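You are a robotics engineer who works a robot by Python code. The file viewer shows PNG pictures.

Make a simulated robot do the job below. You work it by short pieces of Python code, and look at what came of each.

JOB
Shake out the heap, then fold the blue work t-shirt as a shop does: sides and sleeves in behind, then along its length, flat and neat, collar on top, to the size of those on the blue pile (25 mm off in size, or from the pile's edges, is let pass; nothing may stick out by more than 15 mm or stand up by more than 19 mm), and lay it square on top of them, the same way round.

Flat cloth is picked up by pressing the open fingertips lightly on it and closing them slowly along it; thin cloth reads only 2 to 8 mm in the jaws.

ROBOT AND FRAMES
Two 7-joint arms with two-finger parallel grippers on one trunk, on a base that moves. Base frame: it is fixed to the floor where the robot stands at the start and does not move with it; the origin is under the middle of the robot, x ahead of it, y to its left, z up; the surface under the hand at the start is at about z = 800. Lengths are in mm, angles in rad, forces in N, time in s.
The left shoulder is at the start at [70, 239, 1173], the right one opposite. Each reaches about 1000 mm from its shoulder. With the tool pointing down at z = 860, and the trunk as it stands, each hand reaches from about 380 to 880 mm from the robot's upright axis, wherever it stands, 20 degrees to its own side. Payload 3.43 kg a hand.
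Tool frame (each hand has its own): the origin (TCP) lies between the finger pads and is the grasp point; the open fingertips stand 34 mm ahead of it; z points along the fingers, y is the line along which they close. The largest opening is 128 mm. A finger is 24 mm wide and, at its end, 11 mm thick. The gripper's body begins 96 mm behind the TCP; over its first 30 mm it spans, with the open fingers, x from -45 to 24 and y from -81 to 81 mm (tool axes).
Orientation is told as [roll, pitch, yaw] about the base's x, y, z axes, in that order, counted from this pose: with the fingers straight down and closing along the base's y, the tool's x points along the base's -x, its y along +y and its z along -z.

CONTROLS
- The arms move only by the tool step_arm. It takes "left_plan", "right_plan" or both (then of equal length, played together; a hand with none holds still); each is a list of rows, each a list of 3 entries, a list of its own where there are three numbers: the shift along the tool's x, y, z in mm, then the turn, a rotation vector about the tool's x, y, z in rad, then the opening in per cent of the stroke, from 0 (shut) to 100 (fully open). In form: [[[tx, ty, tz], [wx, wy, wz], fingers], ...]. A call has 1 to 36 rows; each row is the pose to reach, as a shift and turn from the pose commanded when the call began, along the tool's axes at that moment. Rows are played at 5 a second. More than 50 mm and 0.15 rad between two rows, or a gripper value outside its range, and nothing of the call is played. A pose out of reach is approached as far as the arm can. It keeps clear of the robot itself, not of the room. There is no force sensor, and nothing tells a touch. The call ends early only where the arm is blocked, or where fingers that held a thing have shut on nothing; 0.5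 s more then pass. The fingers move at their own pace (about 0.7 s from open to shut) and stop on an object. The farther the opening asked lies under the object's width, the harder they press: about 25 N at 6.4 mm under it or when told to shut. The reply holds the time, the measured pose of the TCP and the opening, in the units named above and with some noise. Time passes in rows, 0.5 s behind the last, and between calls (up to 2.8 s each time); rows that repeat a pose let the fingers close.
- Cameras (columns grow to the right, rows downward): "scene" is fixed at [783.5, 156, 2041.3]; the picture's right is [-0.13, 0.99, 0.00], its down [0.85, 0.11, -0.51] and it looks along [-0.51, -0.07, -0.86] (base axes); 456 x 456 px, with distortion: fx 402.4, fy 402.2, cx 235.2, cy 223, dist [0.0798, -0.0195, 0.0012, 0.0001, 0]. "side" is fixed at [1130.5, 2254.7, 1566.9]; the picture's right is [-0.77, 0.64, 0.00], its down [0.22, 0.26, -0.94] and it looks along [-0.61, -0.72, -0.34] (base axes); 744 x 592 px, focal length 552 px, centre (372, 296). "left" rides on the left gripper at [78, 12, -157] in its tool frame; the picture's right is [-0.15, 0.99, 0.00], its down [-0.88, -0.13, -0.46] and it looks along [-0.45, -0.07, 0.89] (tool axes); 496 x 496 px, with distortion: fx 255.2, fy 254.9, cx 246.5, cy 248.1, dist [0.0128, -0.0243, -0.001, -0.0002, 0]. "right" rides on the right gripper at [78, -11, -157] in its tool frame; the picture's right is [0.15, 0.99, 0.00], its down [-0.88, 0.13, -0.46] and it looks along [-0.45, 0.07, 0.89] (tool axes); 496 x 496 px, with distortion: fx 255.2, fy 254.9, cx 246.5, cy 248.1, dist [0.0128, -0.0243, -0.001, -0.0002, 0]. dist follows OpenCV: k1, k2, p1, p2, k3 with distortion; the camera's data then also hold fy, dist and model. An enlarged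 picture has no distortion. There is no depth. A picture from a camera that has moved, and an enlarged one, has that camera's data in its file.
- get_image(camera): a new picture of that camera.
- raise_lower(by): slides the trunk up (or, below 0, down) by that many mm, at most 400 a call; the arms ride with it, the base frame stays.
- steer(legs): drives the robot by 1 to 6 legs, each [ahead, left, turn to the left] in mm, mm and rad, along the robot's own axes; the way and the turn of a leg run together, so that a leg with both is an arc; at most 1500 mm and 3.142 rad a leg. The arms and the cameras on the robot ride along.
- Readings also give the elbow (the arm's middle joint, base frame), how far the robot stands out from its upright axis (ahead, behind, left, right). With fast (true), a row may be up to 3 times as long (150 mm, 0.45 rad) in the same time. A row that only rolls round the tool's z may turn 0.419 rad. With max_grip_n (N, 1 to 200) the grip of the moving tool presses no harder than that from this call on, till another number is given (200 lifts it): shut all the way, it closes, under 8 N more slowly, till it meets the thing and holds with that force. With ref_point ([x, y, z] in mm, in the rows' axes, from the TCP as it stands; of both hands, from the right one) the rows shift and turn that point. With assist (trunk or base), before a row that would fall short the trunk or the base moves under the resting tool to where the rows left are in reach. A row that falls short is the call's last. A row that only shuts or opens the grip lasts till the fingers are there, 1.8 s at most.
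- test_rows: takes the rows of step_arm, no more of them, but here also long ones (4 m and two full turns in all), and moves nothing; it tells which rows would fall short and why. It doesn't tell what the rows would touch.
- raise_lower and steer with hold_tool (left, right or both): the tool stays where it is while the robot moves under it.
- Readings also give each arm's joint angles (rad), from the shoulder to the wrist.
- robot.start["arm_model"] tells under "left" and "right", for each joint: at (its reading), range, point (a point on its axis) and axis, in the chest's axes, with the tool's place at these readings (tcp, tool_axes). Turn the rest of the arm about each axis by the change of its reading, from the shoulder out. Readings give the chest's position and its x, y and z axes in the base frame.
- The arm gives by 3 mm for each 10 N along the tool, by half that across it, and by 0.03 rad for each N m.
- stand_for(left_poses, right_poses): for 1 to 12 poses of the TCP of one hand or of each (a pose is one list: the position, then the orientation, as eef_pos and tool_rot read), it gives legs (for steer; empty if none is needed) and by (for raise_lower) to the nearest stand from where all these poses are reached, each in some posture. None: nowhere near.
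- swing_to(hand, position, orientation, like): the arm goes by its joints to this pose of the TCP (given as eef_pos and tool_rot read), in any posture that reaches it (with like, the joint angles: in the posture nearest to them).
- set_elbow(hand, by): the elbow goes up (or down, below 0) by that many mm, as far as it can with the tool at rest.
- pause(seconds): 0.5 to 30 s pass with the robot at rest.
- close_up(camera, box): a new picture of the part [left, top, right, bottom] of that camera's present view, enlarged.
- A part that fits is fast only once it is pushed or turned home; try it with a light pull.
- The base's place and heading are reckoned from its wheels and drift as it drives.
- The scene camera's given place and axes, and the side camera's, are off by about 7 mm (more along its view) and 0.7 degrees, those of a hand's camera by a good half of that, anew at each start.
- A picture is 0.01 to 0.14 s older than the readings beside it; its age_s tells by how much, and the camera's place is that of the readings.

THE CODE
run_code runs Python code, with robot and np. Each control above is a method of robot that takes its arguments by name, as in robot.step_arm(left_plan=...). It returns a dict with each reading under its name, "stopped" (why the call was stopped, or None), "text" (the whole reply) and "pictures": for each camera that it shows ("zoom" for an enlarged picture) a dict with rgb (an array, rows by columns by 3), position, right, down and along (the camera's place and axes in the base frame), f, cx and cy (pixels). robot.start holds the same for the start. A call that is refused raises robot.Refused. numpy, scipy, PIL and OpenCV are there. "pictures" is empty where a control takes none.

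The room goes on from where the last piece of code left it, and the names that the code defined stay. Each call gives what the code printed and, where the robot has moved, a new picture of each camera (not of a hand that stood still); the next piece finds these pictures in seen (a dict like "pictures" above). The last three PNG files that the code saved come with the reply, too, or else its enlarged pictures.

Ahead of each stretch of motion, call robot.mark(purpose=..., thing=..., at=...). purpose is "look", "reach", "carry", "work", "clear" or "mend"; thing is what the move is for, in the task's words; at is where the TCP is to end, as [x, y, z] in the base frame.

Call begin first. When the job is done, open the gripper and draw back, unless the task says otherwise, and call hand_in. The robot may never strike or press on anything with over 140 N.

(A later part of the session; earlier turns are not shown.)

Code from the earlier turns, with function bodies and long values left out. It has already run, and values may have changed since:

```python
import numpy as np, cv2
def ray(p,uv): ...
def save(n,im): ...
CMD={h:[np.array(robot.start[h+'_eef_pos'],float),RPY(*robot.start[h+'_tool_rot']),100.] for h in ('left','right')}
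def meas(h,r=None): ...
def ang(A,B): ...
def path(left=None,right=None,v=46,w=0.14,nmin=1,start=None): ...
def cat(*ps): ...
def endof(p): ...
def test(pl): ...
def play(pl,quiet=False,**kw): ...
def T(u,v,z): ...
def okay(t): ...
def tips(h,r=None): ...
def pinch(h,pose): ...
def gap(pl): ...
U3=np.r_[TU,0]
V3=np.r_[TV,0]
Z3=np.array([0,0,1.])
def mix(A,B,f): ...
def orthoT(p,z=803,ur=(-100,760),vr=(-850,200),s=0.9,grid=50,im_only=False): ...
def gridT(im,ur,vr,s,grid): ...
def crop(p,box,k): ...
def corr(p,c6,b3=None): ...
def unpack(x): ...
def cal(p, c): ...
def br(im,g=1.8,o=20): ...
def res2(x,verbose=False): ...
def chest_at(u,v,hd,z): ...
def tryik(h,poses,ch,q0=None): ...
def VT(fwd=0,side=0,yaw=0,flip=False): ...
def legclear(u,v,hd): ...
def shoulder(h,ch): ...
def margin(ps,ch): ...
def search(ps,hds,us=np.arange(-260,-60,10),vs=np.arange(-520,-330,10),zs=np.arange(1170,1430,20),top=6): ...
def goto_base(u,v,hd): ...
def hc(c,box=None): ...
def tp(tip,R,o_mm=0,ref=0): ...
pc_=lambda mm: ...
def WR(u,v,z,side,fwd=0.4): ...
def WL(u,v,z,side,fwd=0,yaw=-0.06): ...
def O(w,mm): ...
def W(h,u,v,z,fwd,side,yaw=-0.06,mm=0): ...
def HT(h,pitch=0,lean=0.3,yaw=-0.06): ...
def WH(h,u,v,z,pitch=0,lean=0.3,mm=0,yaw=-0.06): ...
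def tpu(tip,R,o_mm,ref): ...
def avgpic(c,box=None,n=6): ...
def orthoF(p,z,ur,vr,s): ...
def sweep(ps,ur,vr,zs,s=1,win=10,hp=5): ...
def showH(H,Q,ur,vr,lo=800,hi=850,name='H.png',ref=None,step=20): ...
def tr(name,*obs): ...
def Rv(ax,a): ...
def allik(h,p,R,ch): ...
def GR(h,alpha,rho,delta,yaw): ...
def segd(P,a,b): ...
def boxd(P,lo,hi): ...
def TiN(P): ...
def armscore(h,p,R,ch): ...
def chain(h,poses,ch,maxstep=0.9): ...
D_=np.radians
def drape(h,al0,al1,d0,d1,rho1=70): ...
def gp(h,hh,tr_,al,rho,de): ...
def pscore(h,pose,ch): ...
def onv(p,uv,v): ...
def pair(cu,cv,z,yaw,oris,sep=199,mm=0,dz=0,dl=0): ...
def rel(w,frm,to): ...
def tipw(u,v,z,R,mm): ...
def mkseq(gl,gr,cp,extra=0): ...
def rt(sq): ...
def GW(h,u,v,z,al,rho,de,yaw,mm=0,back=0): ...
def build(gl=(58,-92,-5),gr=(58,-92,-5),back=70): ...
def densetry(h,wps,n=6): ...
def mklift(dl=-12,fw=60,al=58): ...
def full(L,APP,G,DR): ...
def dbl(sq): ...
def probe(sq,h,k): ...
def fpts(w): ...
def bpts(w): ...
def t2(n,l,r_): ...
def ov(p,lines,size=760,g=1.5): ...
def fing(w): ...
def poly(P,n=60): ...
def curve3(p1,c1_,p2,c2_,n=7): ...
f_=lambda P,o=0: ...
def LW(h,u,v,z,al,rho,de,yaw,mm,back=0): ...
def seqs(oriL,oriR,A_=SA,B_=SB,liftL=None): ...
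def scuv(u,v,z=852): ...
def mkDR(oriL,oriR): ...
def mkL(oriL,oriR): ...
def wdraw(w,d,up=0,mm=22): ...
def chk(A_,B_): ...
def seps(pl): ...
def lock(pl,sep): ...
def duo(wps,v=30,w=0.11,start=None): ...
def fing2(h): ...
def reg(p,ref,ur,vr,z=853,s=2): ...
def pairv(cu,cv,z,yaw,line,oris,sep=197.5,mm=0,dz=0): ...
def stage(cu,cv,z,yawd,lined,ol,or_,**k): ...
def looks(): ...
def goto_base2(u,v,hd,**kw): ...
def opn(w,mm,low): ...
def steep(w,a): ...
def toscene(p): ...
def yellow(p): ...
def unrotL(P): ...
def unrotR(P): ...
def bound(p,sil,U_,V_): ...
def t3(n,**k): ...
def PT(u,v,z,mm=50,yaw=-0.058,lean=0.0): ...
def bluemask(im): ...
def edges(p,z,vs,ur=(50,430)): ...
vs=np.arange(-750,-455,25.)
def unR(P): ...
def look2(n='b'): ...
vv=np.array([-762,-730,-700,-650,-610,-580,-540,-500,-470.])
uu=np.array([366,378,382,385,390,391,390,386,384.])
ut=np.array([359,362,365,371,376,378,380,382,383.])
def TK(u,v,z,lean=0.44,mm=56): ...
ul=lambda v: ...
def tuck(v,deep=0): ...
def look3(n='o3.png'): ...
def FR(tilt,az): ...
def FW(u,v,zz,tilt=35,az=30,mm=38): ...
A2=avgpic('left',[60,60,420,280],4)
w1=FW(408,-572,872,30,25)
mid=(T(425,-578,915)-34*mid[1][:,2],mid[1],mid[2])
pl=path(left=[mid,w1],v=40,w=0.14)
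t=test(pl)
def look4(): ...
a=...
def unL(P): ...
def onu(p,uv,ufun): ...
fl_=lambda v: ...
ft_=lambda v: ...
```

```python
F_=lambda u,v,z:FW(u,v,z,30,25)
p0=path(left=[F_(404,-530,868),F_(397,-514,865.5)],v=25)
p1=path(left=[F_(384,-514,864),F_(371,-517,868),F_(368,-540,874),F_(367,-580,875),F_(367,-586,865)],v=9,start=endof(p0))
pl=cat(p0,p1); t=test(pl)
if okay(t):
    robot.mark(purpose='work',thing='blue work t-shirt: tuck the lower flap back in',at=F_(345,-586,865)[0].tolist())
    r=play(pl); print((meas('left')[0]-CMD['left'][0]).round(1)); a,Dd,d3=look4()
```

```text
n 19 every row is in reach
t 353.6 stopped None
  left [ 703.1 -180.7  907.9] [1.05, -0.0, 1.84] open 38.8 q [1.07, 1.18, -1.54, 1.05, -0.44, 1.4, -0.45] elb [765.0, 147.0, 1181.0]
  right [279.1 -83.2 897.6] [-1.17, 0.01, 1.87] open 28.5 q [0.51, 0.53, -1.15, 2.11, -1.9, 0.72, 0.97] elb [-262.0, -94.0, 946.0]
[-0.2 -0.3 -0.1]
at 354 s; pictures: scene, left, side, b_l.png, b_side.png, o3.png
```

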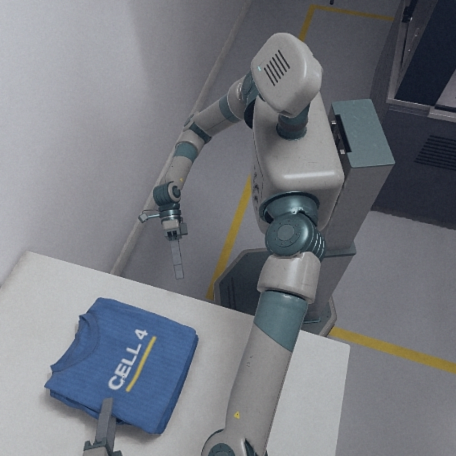

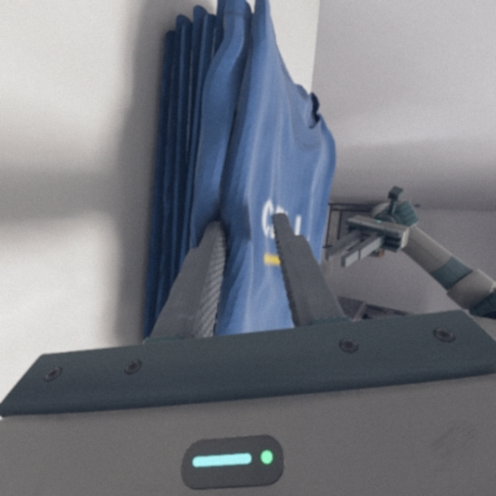

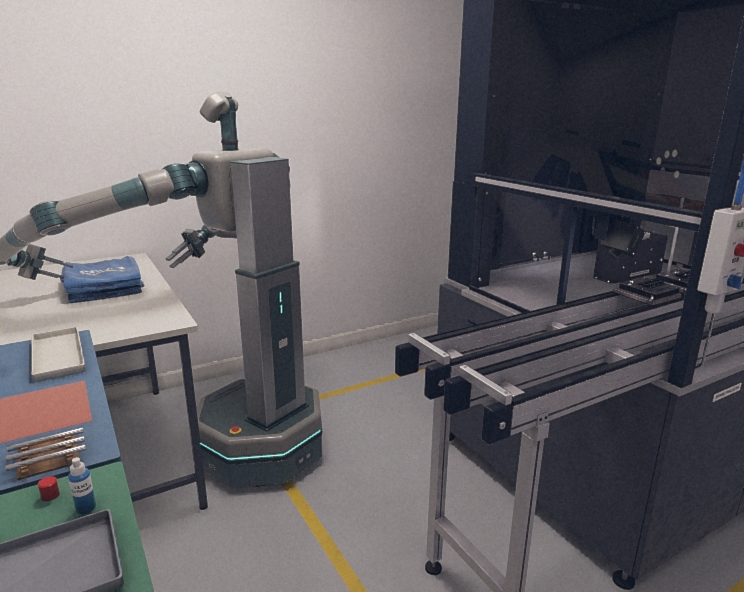

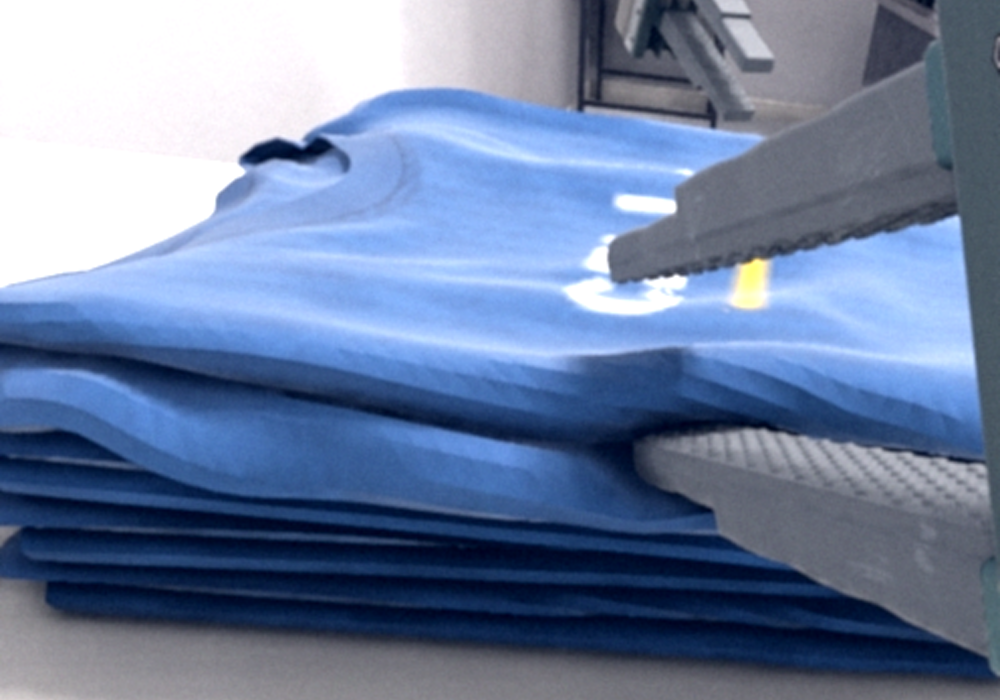

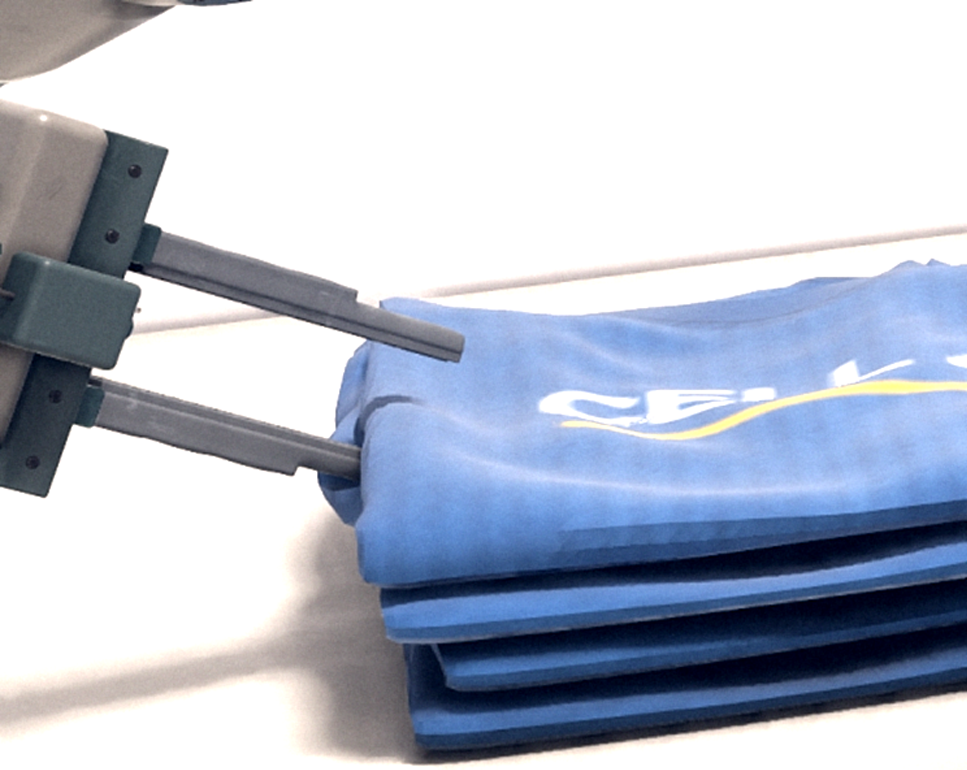

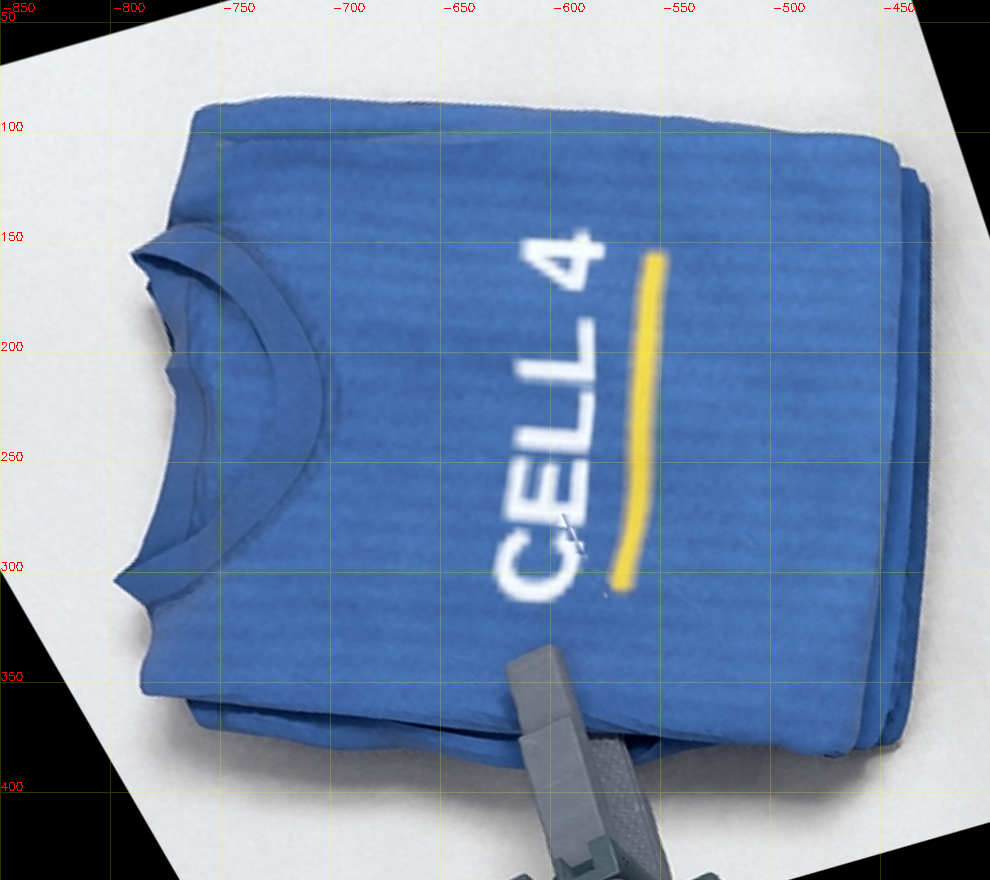

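```python
pl=path(left=[F_(366,-586,862.5),F_(343,-585,862.5)],v=5); t=test(pl)
if okay(t):
    r=play(pl); print((meas('left')[0]-CMD['left'][0]).round(1)); a,Dd,d3=look4(); print(edges(d3,866,vs).T.round())
```

```text
n 8 every row is in reach
t 355.8 stopped None
  left [ 680.8 -176.6  906.5] [1.05, 0.0, 1.84] open 38.4 q [1.05, 1.21, -1.54, 1.16, -0.45, 1.32, -0.43] elb [768.0, 160.0, 1185.0]
  right [279.2 -83.2 897.5] [-1.17, 0.01, 1.87] open 28.5 q [0.51, 0.54, -1.15, 2.11, -1.9, 0.72, 0.97] elb [-262.0, -94.0, 946.0]
[ 1.  -1.1  1. ]
[[ 86.  83.  84.  86.  86.  87.  89.  90.  92.  95.  98.  99.]
 [371. 375. 378. 378. 377. 377. 309. 358. 427. 377. 377. 382.]]
at 357 s; pictures: scene, left, side, b_l.png, b_side.png, o3.png
```

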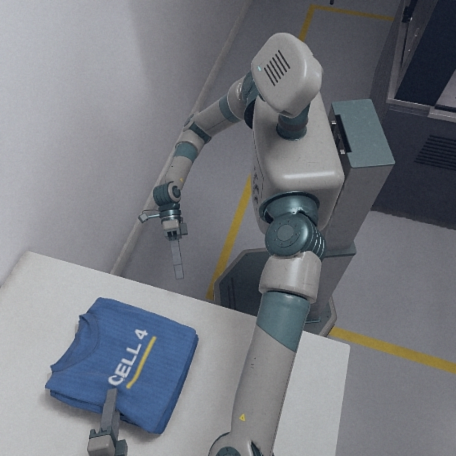

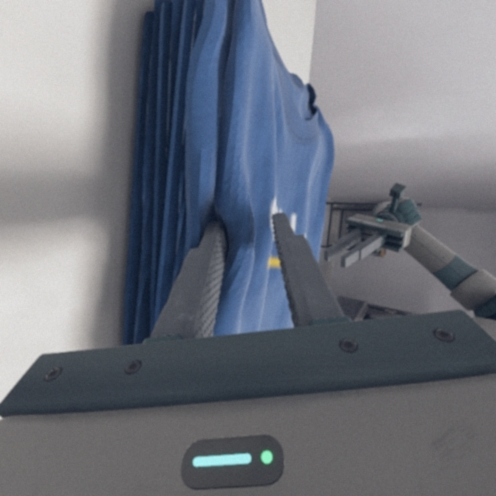

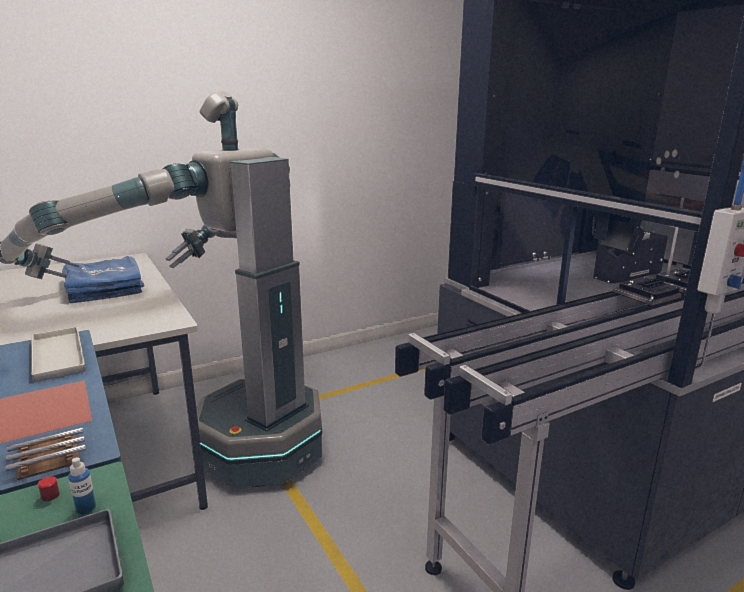

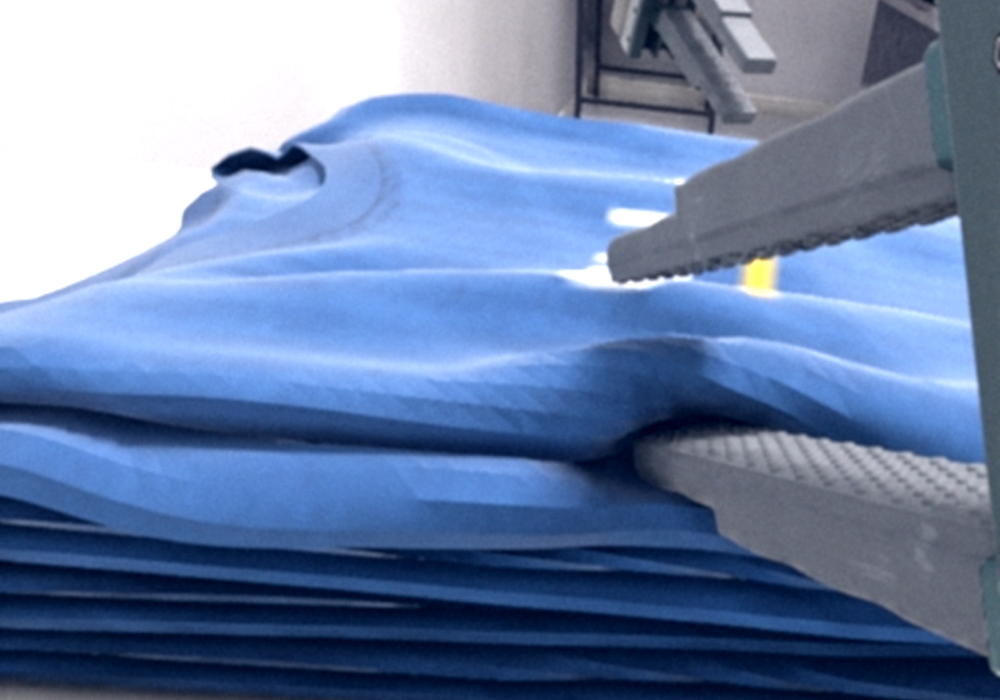

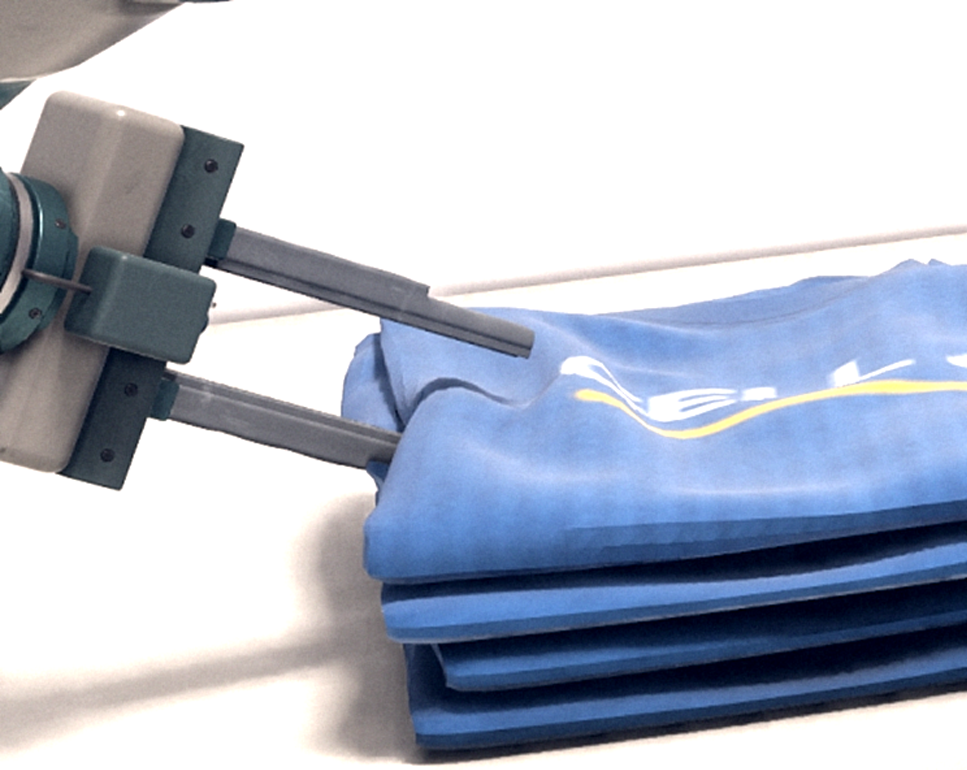

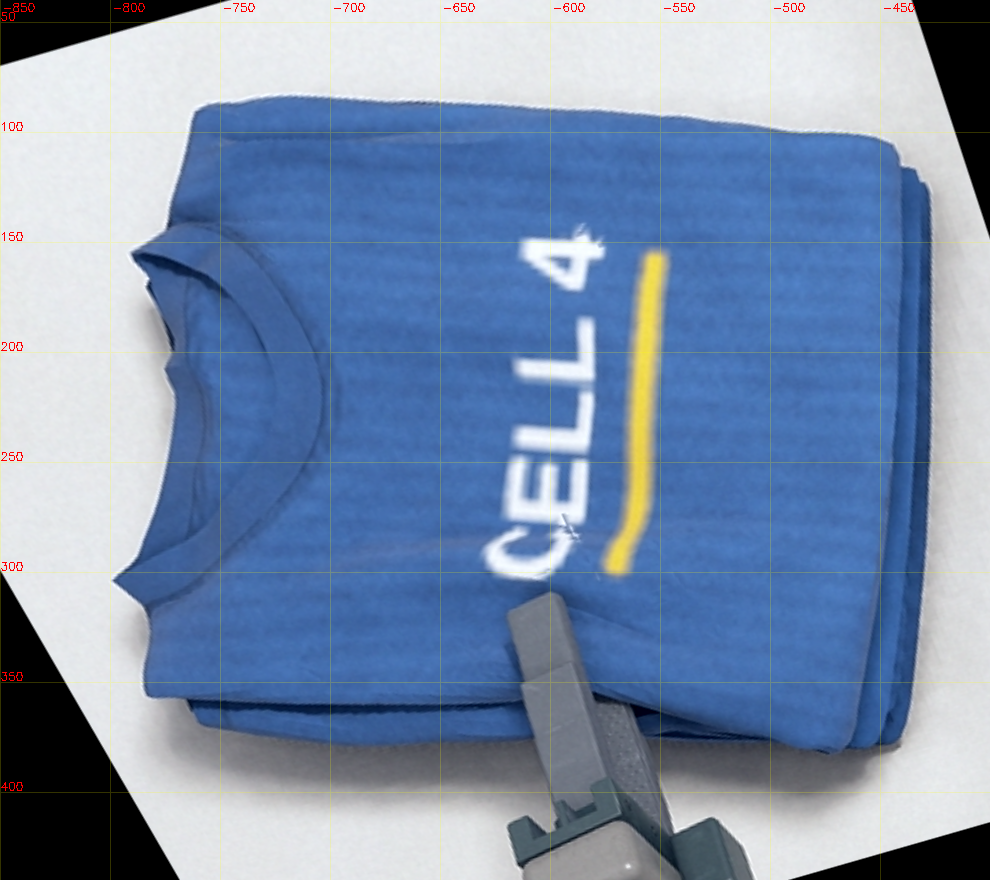

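```python
pl=path(left=[F_(344,-585,874),F_(352,-584,879),F_(380,-580,880),F_(412,-575,882)],v=9); t=test(pl)
if okay(t):
    robot.mark(purpose='clear',thing='blue work t-shirt, folded, on the pile',at=pl['left'][-1][0].tolist())
    r=play(pl); a,Dd,d3=look4(); print(vs); print(edges(d3,866,vs).T.round())
```

```text
n 11 every row is in reach
t 363.2 stopped None
  left [ 749.5 -177.4  924.8] [1.05, -0.0, 1.84] open 38.8 q [1.09, 1.13, -1.51, 0.84, -0.47, 1.57, -0.49] elb [760.0, 130.0, 1179.0]
  right [279.3 -83.3 897.6] [-1.17, 0.01, 1.87] open 28.5 q [0.51, 0.54, -1.15, 2.11, -1.9, 0.72, 0.97] elb [-262.0, -94.0, 946.0]
[-750. -725. -700. -675. -650. -625. -600. -575. -550. -525. -500. -475.]
[[ 86.  83.  84.  86.  86.  87.  89.  90.  92.  95.  98.  99.]
 [371. 375. 379. 379. 379. 381. 379. 377. 377. 377. 378. 382.]]
at 363 s; pictures: scene, left, side, b_l.png, b_side.png, o3.png
```

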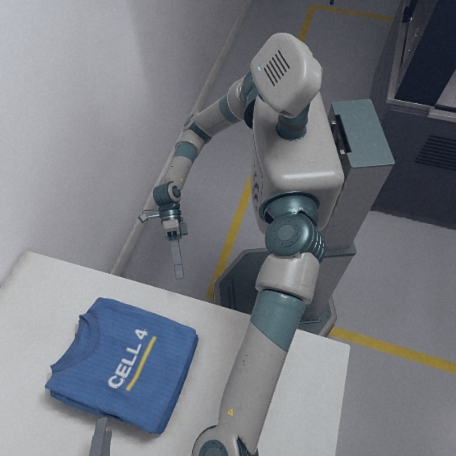

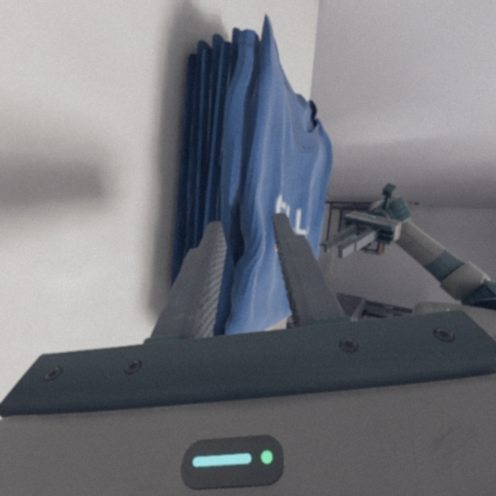

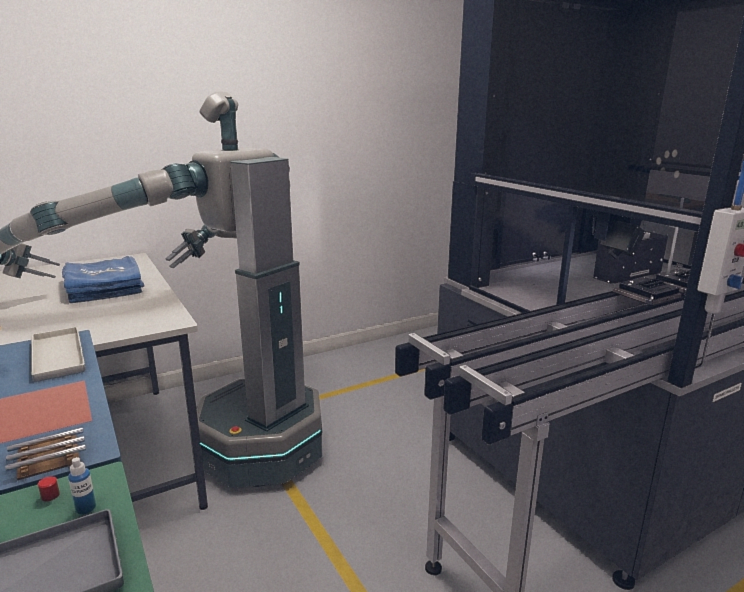

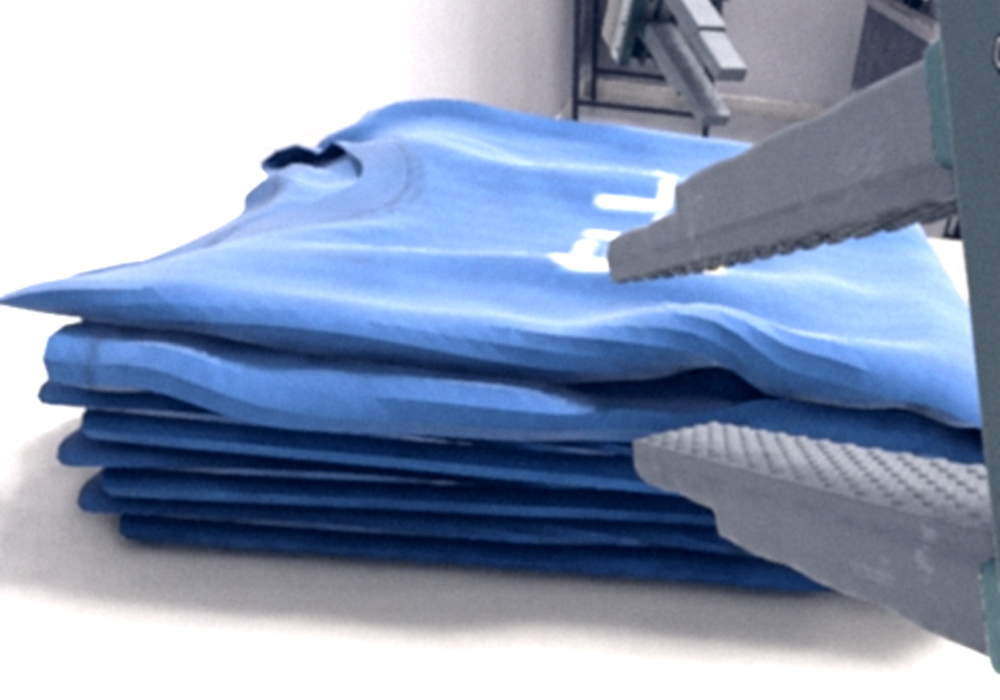

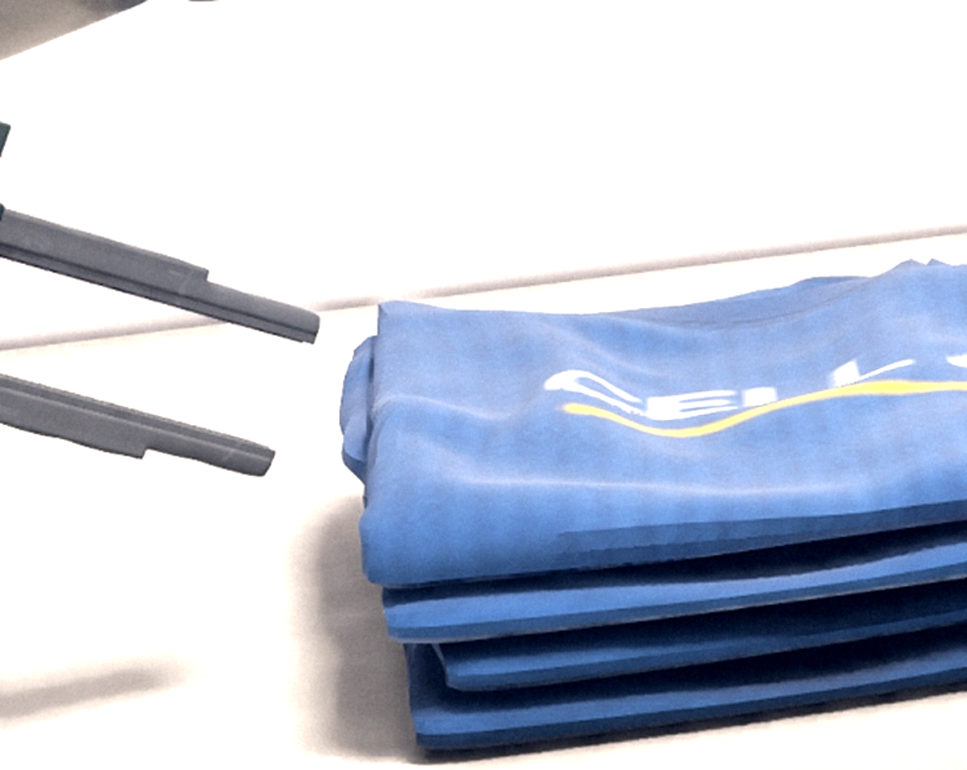

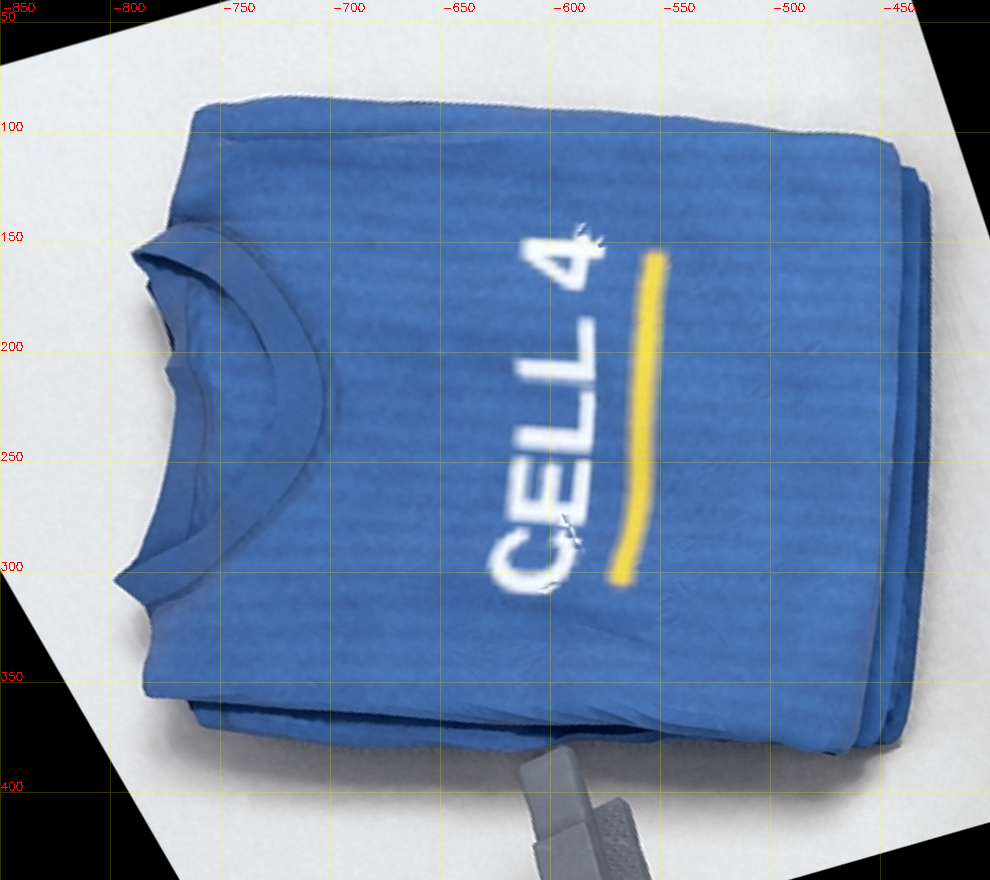

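```python
OFF=np.array([6.,3.,0])
def heights():
    C=avgpic('scene',[40,285,210,455],3); Dd=avgpic('side',[50,240,155,310],3); B=toscene(avgpic('right',[120,0,370,250],3))
    m=yellow(Dd); m[:,:150]=0; cols=np.where(m.sum(0)>1)[0]; side_c=np.array([(j,np.where(m[:,j])[0].mean()) for j in cols[::6]])
    m=yellow(C); rows_=np.where(m.sum(1)>1)[0]; sc_c=np.array([(np.where(m[i])[0].mean(),i) for i in rows_[::3]])
    print(curve3(Dd,side_c,C,sc_c,10)[:,:3].T)
    def topsil(p,axis,first):
        m=bluemask(cv2.GaussianBlur(p['rgb'],(0,0),1.5)).astype(np.uint8); n_,lab,st,_=cv2.connectedComponentsWithStats(m); m=lab==1+st[1:,4].argmax(); P=[]
        for k in range(0,m.shape[1-axis],4):
            w=np.where(m[:,k] if axis==0 else m[k])[0]
            if len(w): P.append((k,w.min()) if axis==0 else (w.min() if first else w.max(),k))
        return np.array(P,float)
    sS=topsil(Dd,0,True); sR=topsil(B,1,True)
    us=np.arange(100,385,20.); vs_=np.arange(-780,-440,20.); U_,V_=np.meshgrid(us,vs_,indexing='ij')
    bs=[bound(B,sR,U_,V_),bound(Dd,sS,U_,V_)]
    return C,Dd,B,bs,U_,V_,topsil
C,Dd,B,bs,U_,V_,topsil=heights()
A=toscene(avgpic('left',[150,0,400,330],3)); sL=topsil(A,1,False); bs.append(bound(A,sL,U_,V_))
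print('   v',' '.join('%4d'%v for v in V_[0]))
for i,u in enumerate(U_[:,0]): print('%4d'%u,' '.join('%4d'%min(999,z) for z in np.min(bs,0)[i]))
ft_=lambda v:np.interp(v,[-785,-750,-700,-650,-620,-570,-530,-470],[357,360,363,366,367,369,375,381])
print('top under',onu(a,unL([(150,313),(300,342),(450,370),(570,383),(700,367),(770,398),(900,405)]),lambda v:ft_(v)-2))
print('top crest',onu(a,unL([(150,283),(400,310),(570,325),(690,303),(800,335),(900,360)]),lambda v:ft_(v)-8))
save('b_r.png',cv2.resize(np.rot90(br(B['rgb'],1.8),-1),(1100,1100),interpolation=cv2.INTER_CUBIC)[100:750])
```

```text
[[ 305.  290.  276.  260.  244.  228.  211.  195.  178.  162.]
 [-562. -562. -560. -559. -557. -556. -555. -554. -553. -552.]
 [ 886.  880.  873.  872.  876.  879.  880.  879.  877.  873.]]
   v -780 -760 -740 -720 -700 -680 -660 -640 -620 -600 -580 -560 -540 -520 -500 -480 -460
 100  804  810  818  824  831  837  842  834  840  845  851  857  862  812  815  823  830
 120  800  806  812  818  824  830  836  842  849  855  862  869  876  819  825  833  839
 140  799  805  810  816  823  828  834  840  846  852  858  864  870  828  834  843  848
 160  798  804  810  815  821  827  833  839  845  851  857  862  868  838  845  851  859
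 180  810  815  821  826  831  826  831  836  842  848  855  861  863  846  853  861  867
 200  812  818  824  829  835  840  846  851  857  862  867  872  858  855  859  859  859
 220  811  817  822  828  834  840  846  851  857  863  868  874  867  850  851  853  853
 240  806  812  818  824  830  836  842  848  854  860  866  872  869  844  843  845  846
 260  797  802  808  814  819  825  831  836  842  848  854  862  870  850  837  837  840
 280  811  815  819  824  829  833  838  843  848  853  858  864  867  854  831  830  832
 300  822  827  833  838  843  848  854  859  864  859  859  859  859  856  825  823  824
 320  822  828  834  839  845  851  856  862  868  854  854  854  853  857  839  818  816
 340  831  837  842  847  852  858  863  868  873  849  849  849  849  852  840  812  810
 360  837  842  848  853  859  864  870  875  881  844  844  844  844  844  842  822  804
 380  999  999  903  908  919  943  953  960  959  959  839  839  839  838  842  826  799
top under [[359.0, -735.0, 884.0], [361.0, -692.0, 879.0], [364.0, -647.0, 875.0], [365.0, -609.0, 874.0], [367.0, -569.0, 884.0], [370.0, -546.0, 877.0], [375.0, -506.0, 881.0]]
top crest [[353.0, -737.0, 891.0], [357.0, -662.0, 891.0], [359.0, -610.0, 891.0], [361.0, -574.0, 903.0], [366.0, -540.0, 898.0], [369.0, -508.0, 894.0]]
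at 363 s; pictures: b_r.png
```

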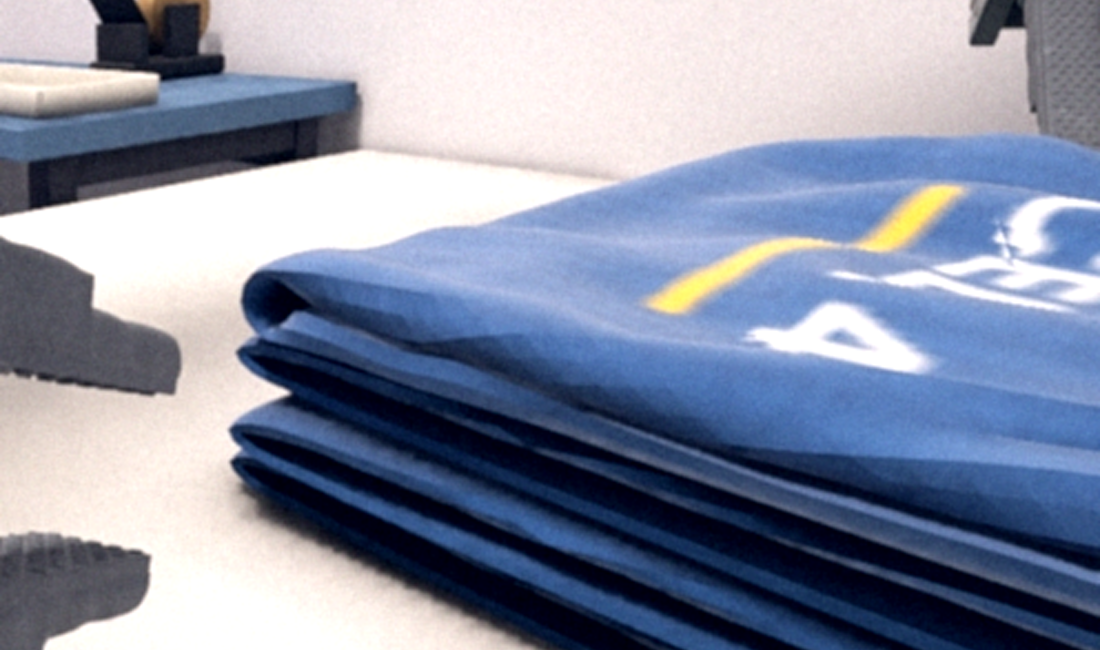

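```python
def PV(u,v,z,mm=67):
    R=VT(0,0,-0.058); return (T(u-6,v-3,z)-34*R[:,2],R,pc_(mm))
Ra=CMD['left'][1]; Rb=PV(0,0,0)[1]
app=[tipw(412,-572,935,mix(Ra,Rb,0.25),42),tipw(380,-548,945,mix(Ra,Rb,0.75),60),PV(349,-531,912)]
p1=path(left=app,v=40,w=0.14); p2=path(left=[PV(349,-531,872)],v=11,start=endof(p1)); p3=path(left=[PV(359,-531.5,871.5),PV(360,-531.5,866.5)],v=4,start=endof(p2))
print([round(boxd(np.vstack([fpts(w),bpts(w)]),[80,-810,800],[378,-440,903]).min()) for w in p1['left']])
pl=cat(p1,p2,p3); t=test(pl)
if okay(t):
    robot.mark(purpose='work',thing='blue work t-shirt: smooth and pat the far edge flat',at=PV(360,-531.5,866.5)[0].tolist())
    r=play(pl); print((meas('left')[0]-CMD['left'][0]).round(1)); Dd,B=look2(); d3=look3(); print(edges(d3,866,vs).T.round())
```

```text
[22, 29, 38, 45, 49, 51, 51, 49, 47, 44, 41, 38, 37, 35, 26, 19, 13, 9]
n 28 every row is in reach
t 369.0 stopped None
  left [ 690.5 -130.1  903. ] [0.0, 0.0, -0.22] open 65.7 q [1.36, 1.3, -1.68, 1.87, -1.72, 1.28, -1.41] elb [780.0, 183.0, 1241.0]
  right [278.9 -83.2 897.7] [-1.17, 0.01, 1.87] open 28.5 q [0.51, 0.53, -1.15, 2.11, -1.9, 0.72, 0.97] elb [-261.0, -94.0, 946.0]
[-0.9 -0.7  2.5]
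[[ 87.  84.  84.  86.  87.  88.  90.  91.  93.  96.  99. 101.]
 [371. 375. 379. 380. 378. 397. 353. 302. 311. 317. 322. 328.]]
at 371 s; pictures: scene, left, side, b_side.png, b_r.png, o3.png
```

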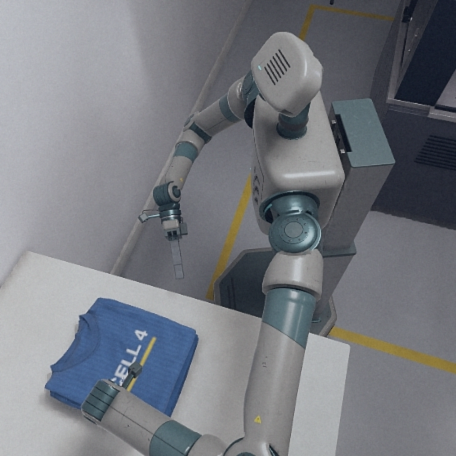

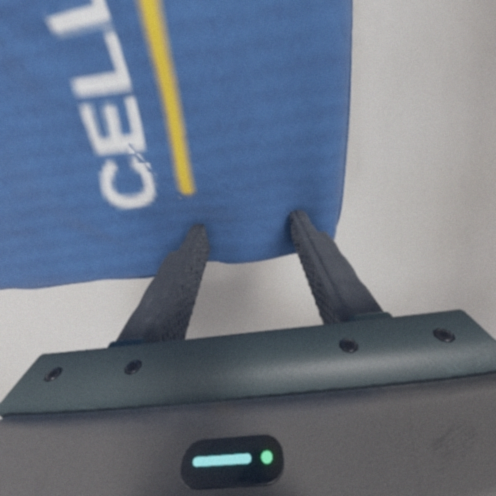

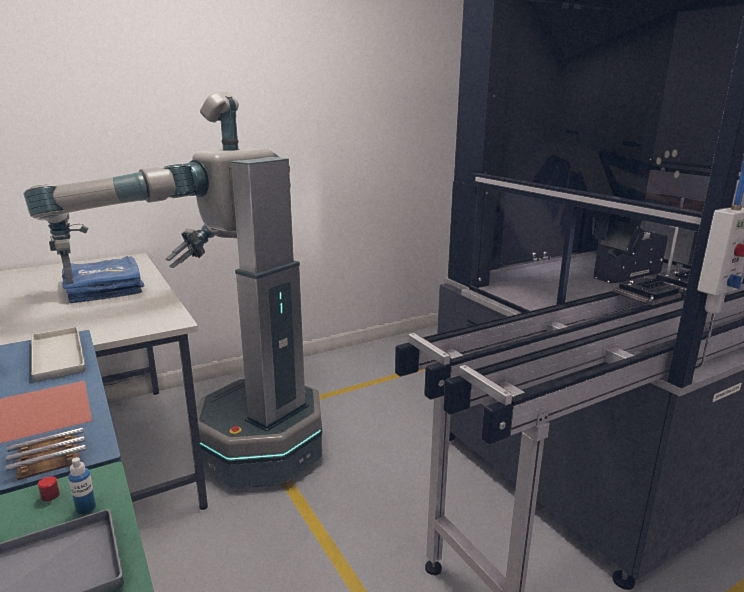

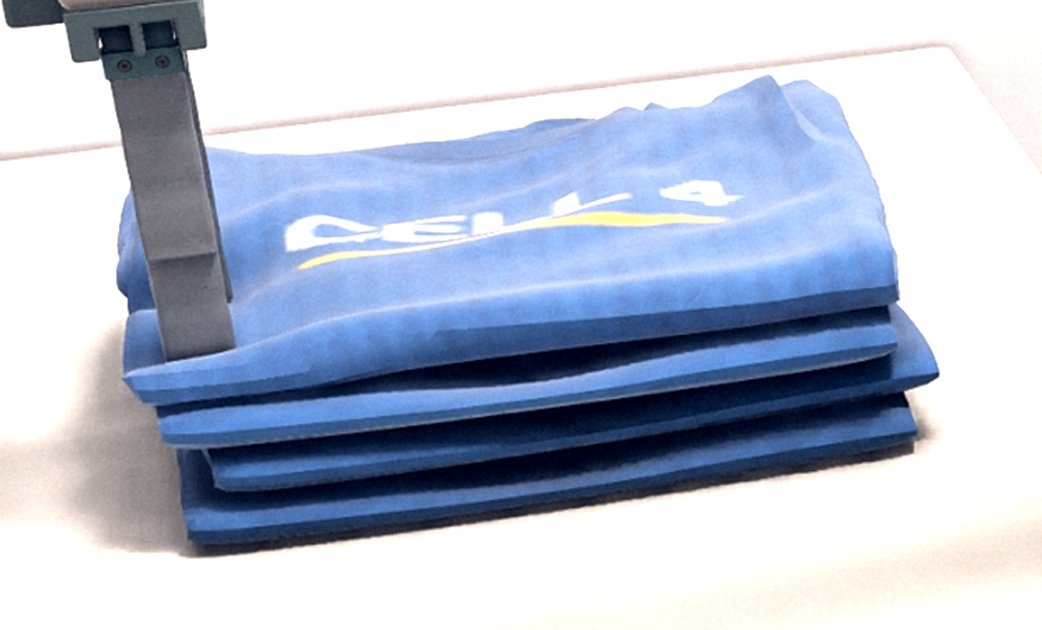

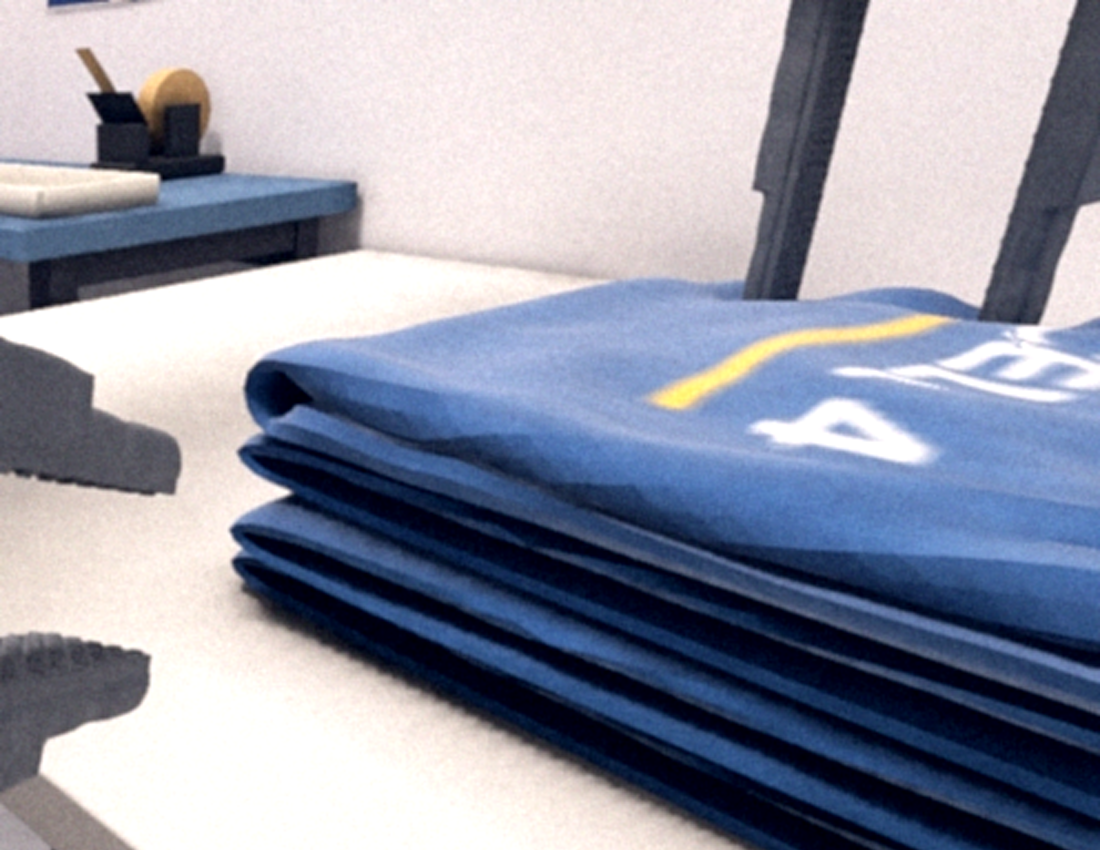

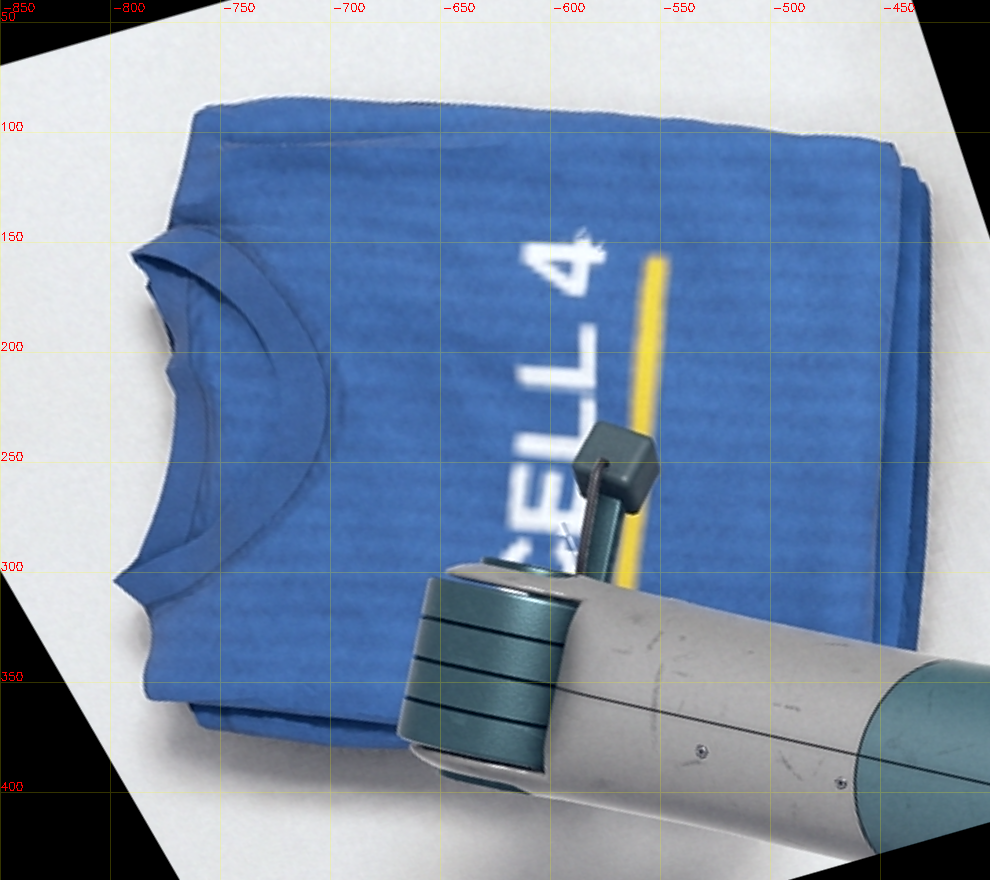

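```python
p1=path(left=[PV(359,-531.5,895),PV(355,-560,918),PV(345,-660,918),PV(343,-684,900)],v=30); p2=path(left=[PV(343,-684,872)],v=11,start=endof(p1)); p3=path(left=[PV(353,-684.5,871.5),PV(354,-684.5,866.5)],v=4,start=endof(p2))
p4=path(left=[PV(354,-684.5,895),PV(375,-670,925)],v=16,start=endof(p3))
w5=PV(470,-560,960,56); R5=VT(-0.35,0,-0.058); w5=(T(440,-570,935)-34*R5[:,2],R5,pc_(67))
p5=path(left=[w5],v=40,start=endof(p4))
pl=cat(p1,p2,p3,{'left':[p3['left'][-1]]*3},p4,p5); t=test(pl)
if okay(t):
    robot.mark(purpose='work',thing='blue work t-shirt: smooth and pat the far edge flat',at=PV(354,-684.5,866.5)[0].tolist())
    r=play(cat(p1,p2,p3),quiet=True); print((meas('left')[0]-CMD['left'][0]).round(1))
    robot.mark(purpose='clear',thing='blue work t-shirt, folded, on the pile',at=w5[0].tolist())
    r=play(path(left=[PV(354,-684.5,895),PV(375,-670,925),w5],v=28)); Dd,B=look2(); d3=look3(); print(vs); print(edges(d3,866,vs).T.round())
```

```text
n 28 every row is in reach
[-1.5 -0.3  3.1]
t 377.6 stopped None
  left [ 781.5 -182.1  967.1] [-0.0, 0.35, -0.22] open 66.0 q [1.43, 1.18, -1.58, 1.21, -1.25, 1.56, -2.0] elb [769.0, 126.0, 1243.0]
  right [279.2 -83.5 897.6] [-1.17, 0.01, 1.87] open 28.5 q [0.51, 0.54, -1.15, 2.12, -1.91, 0.72, 0.98] elb [-262.0, -95.0, 943.0]
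[-750. -725. -700. -675. -650. -625. -600. -575. -550. -525. -500. -475.]
[[ 87.  84.  85.  86.  87.  88.  90.  92.  94.  97. 100. 102.]
 [373. 377. 381. 383. 386. 388. 384. 382. 384. 384. 385. 387.]]
at 378 s; pictures: scene, left, side, b_side.png, b_r.png, o3.png
```

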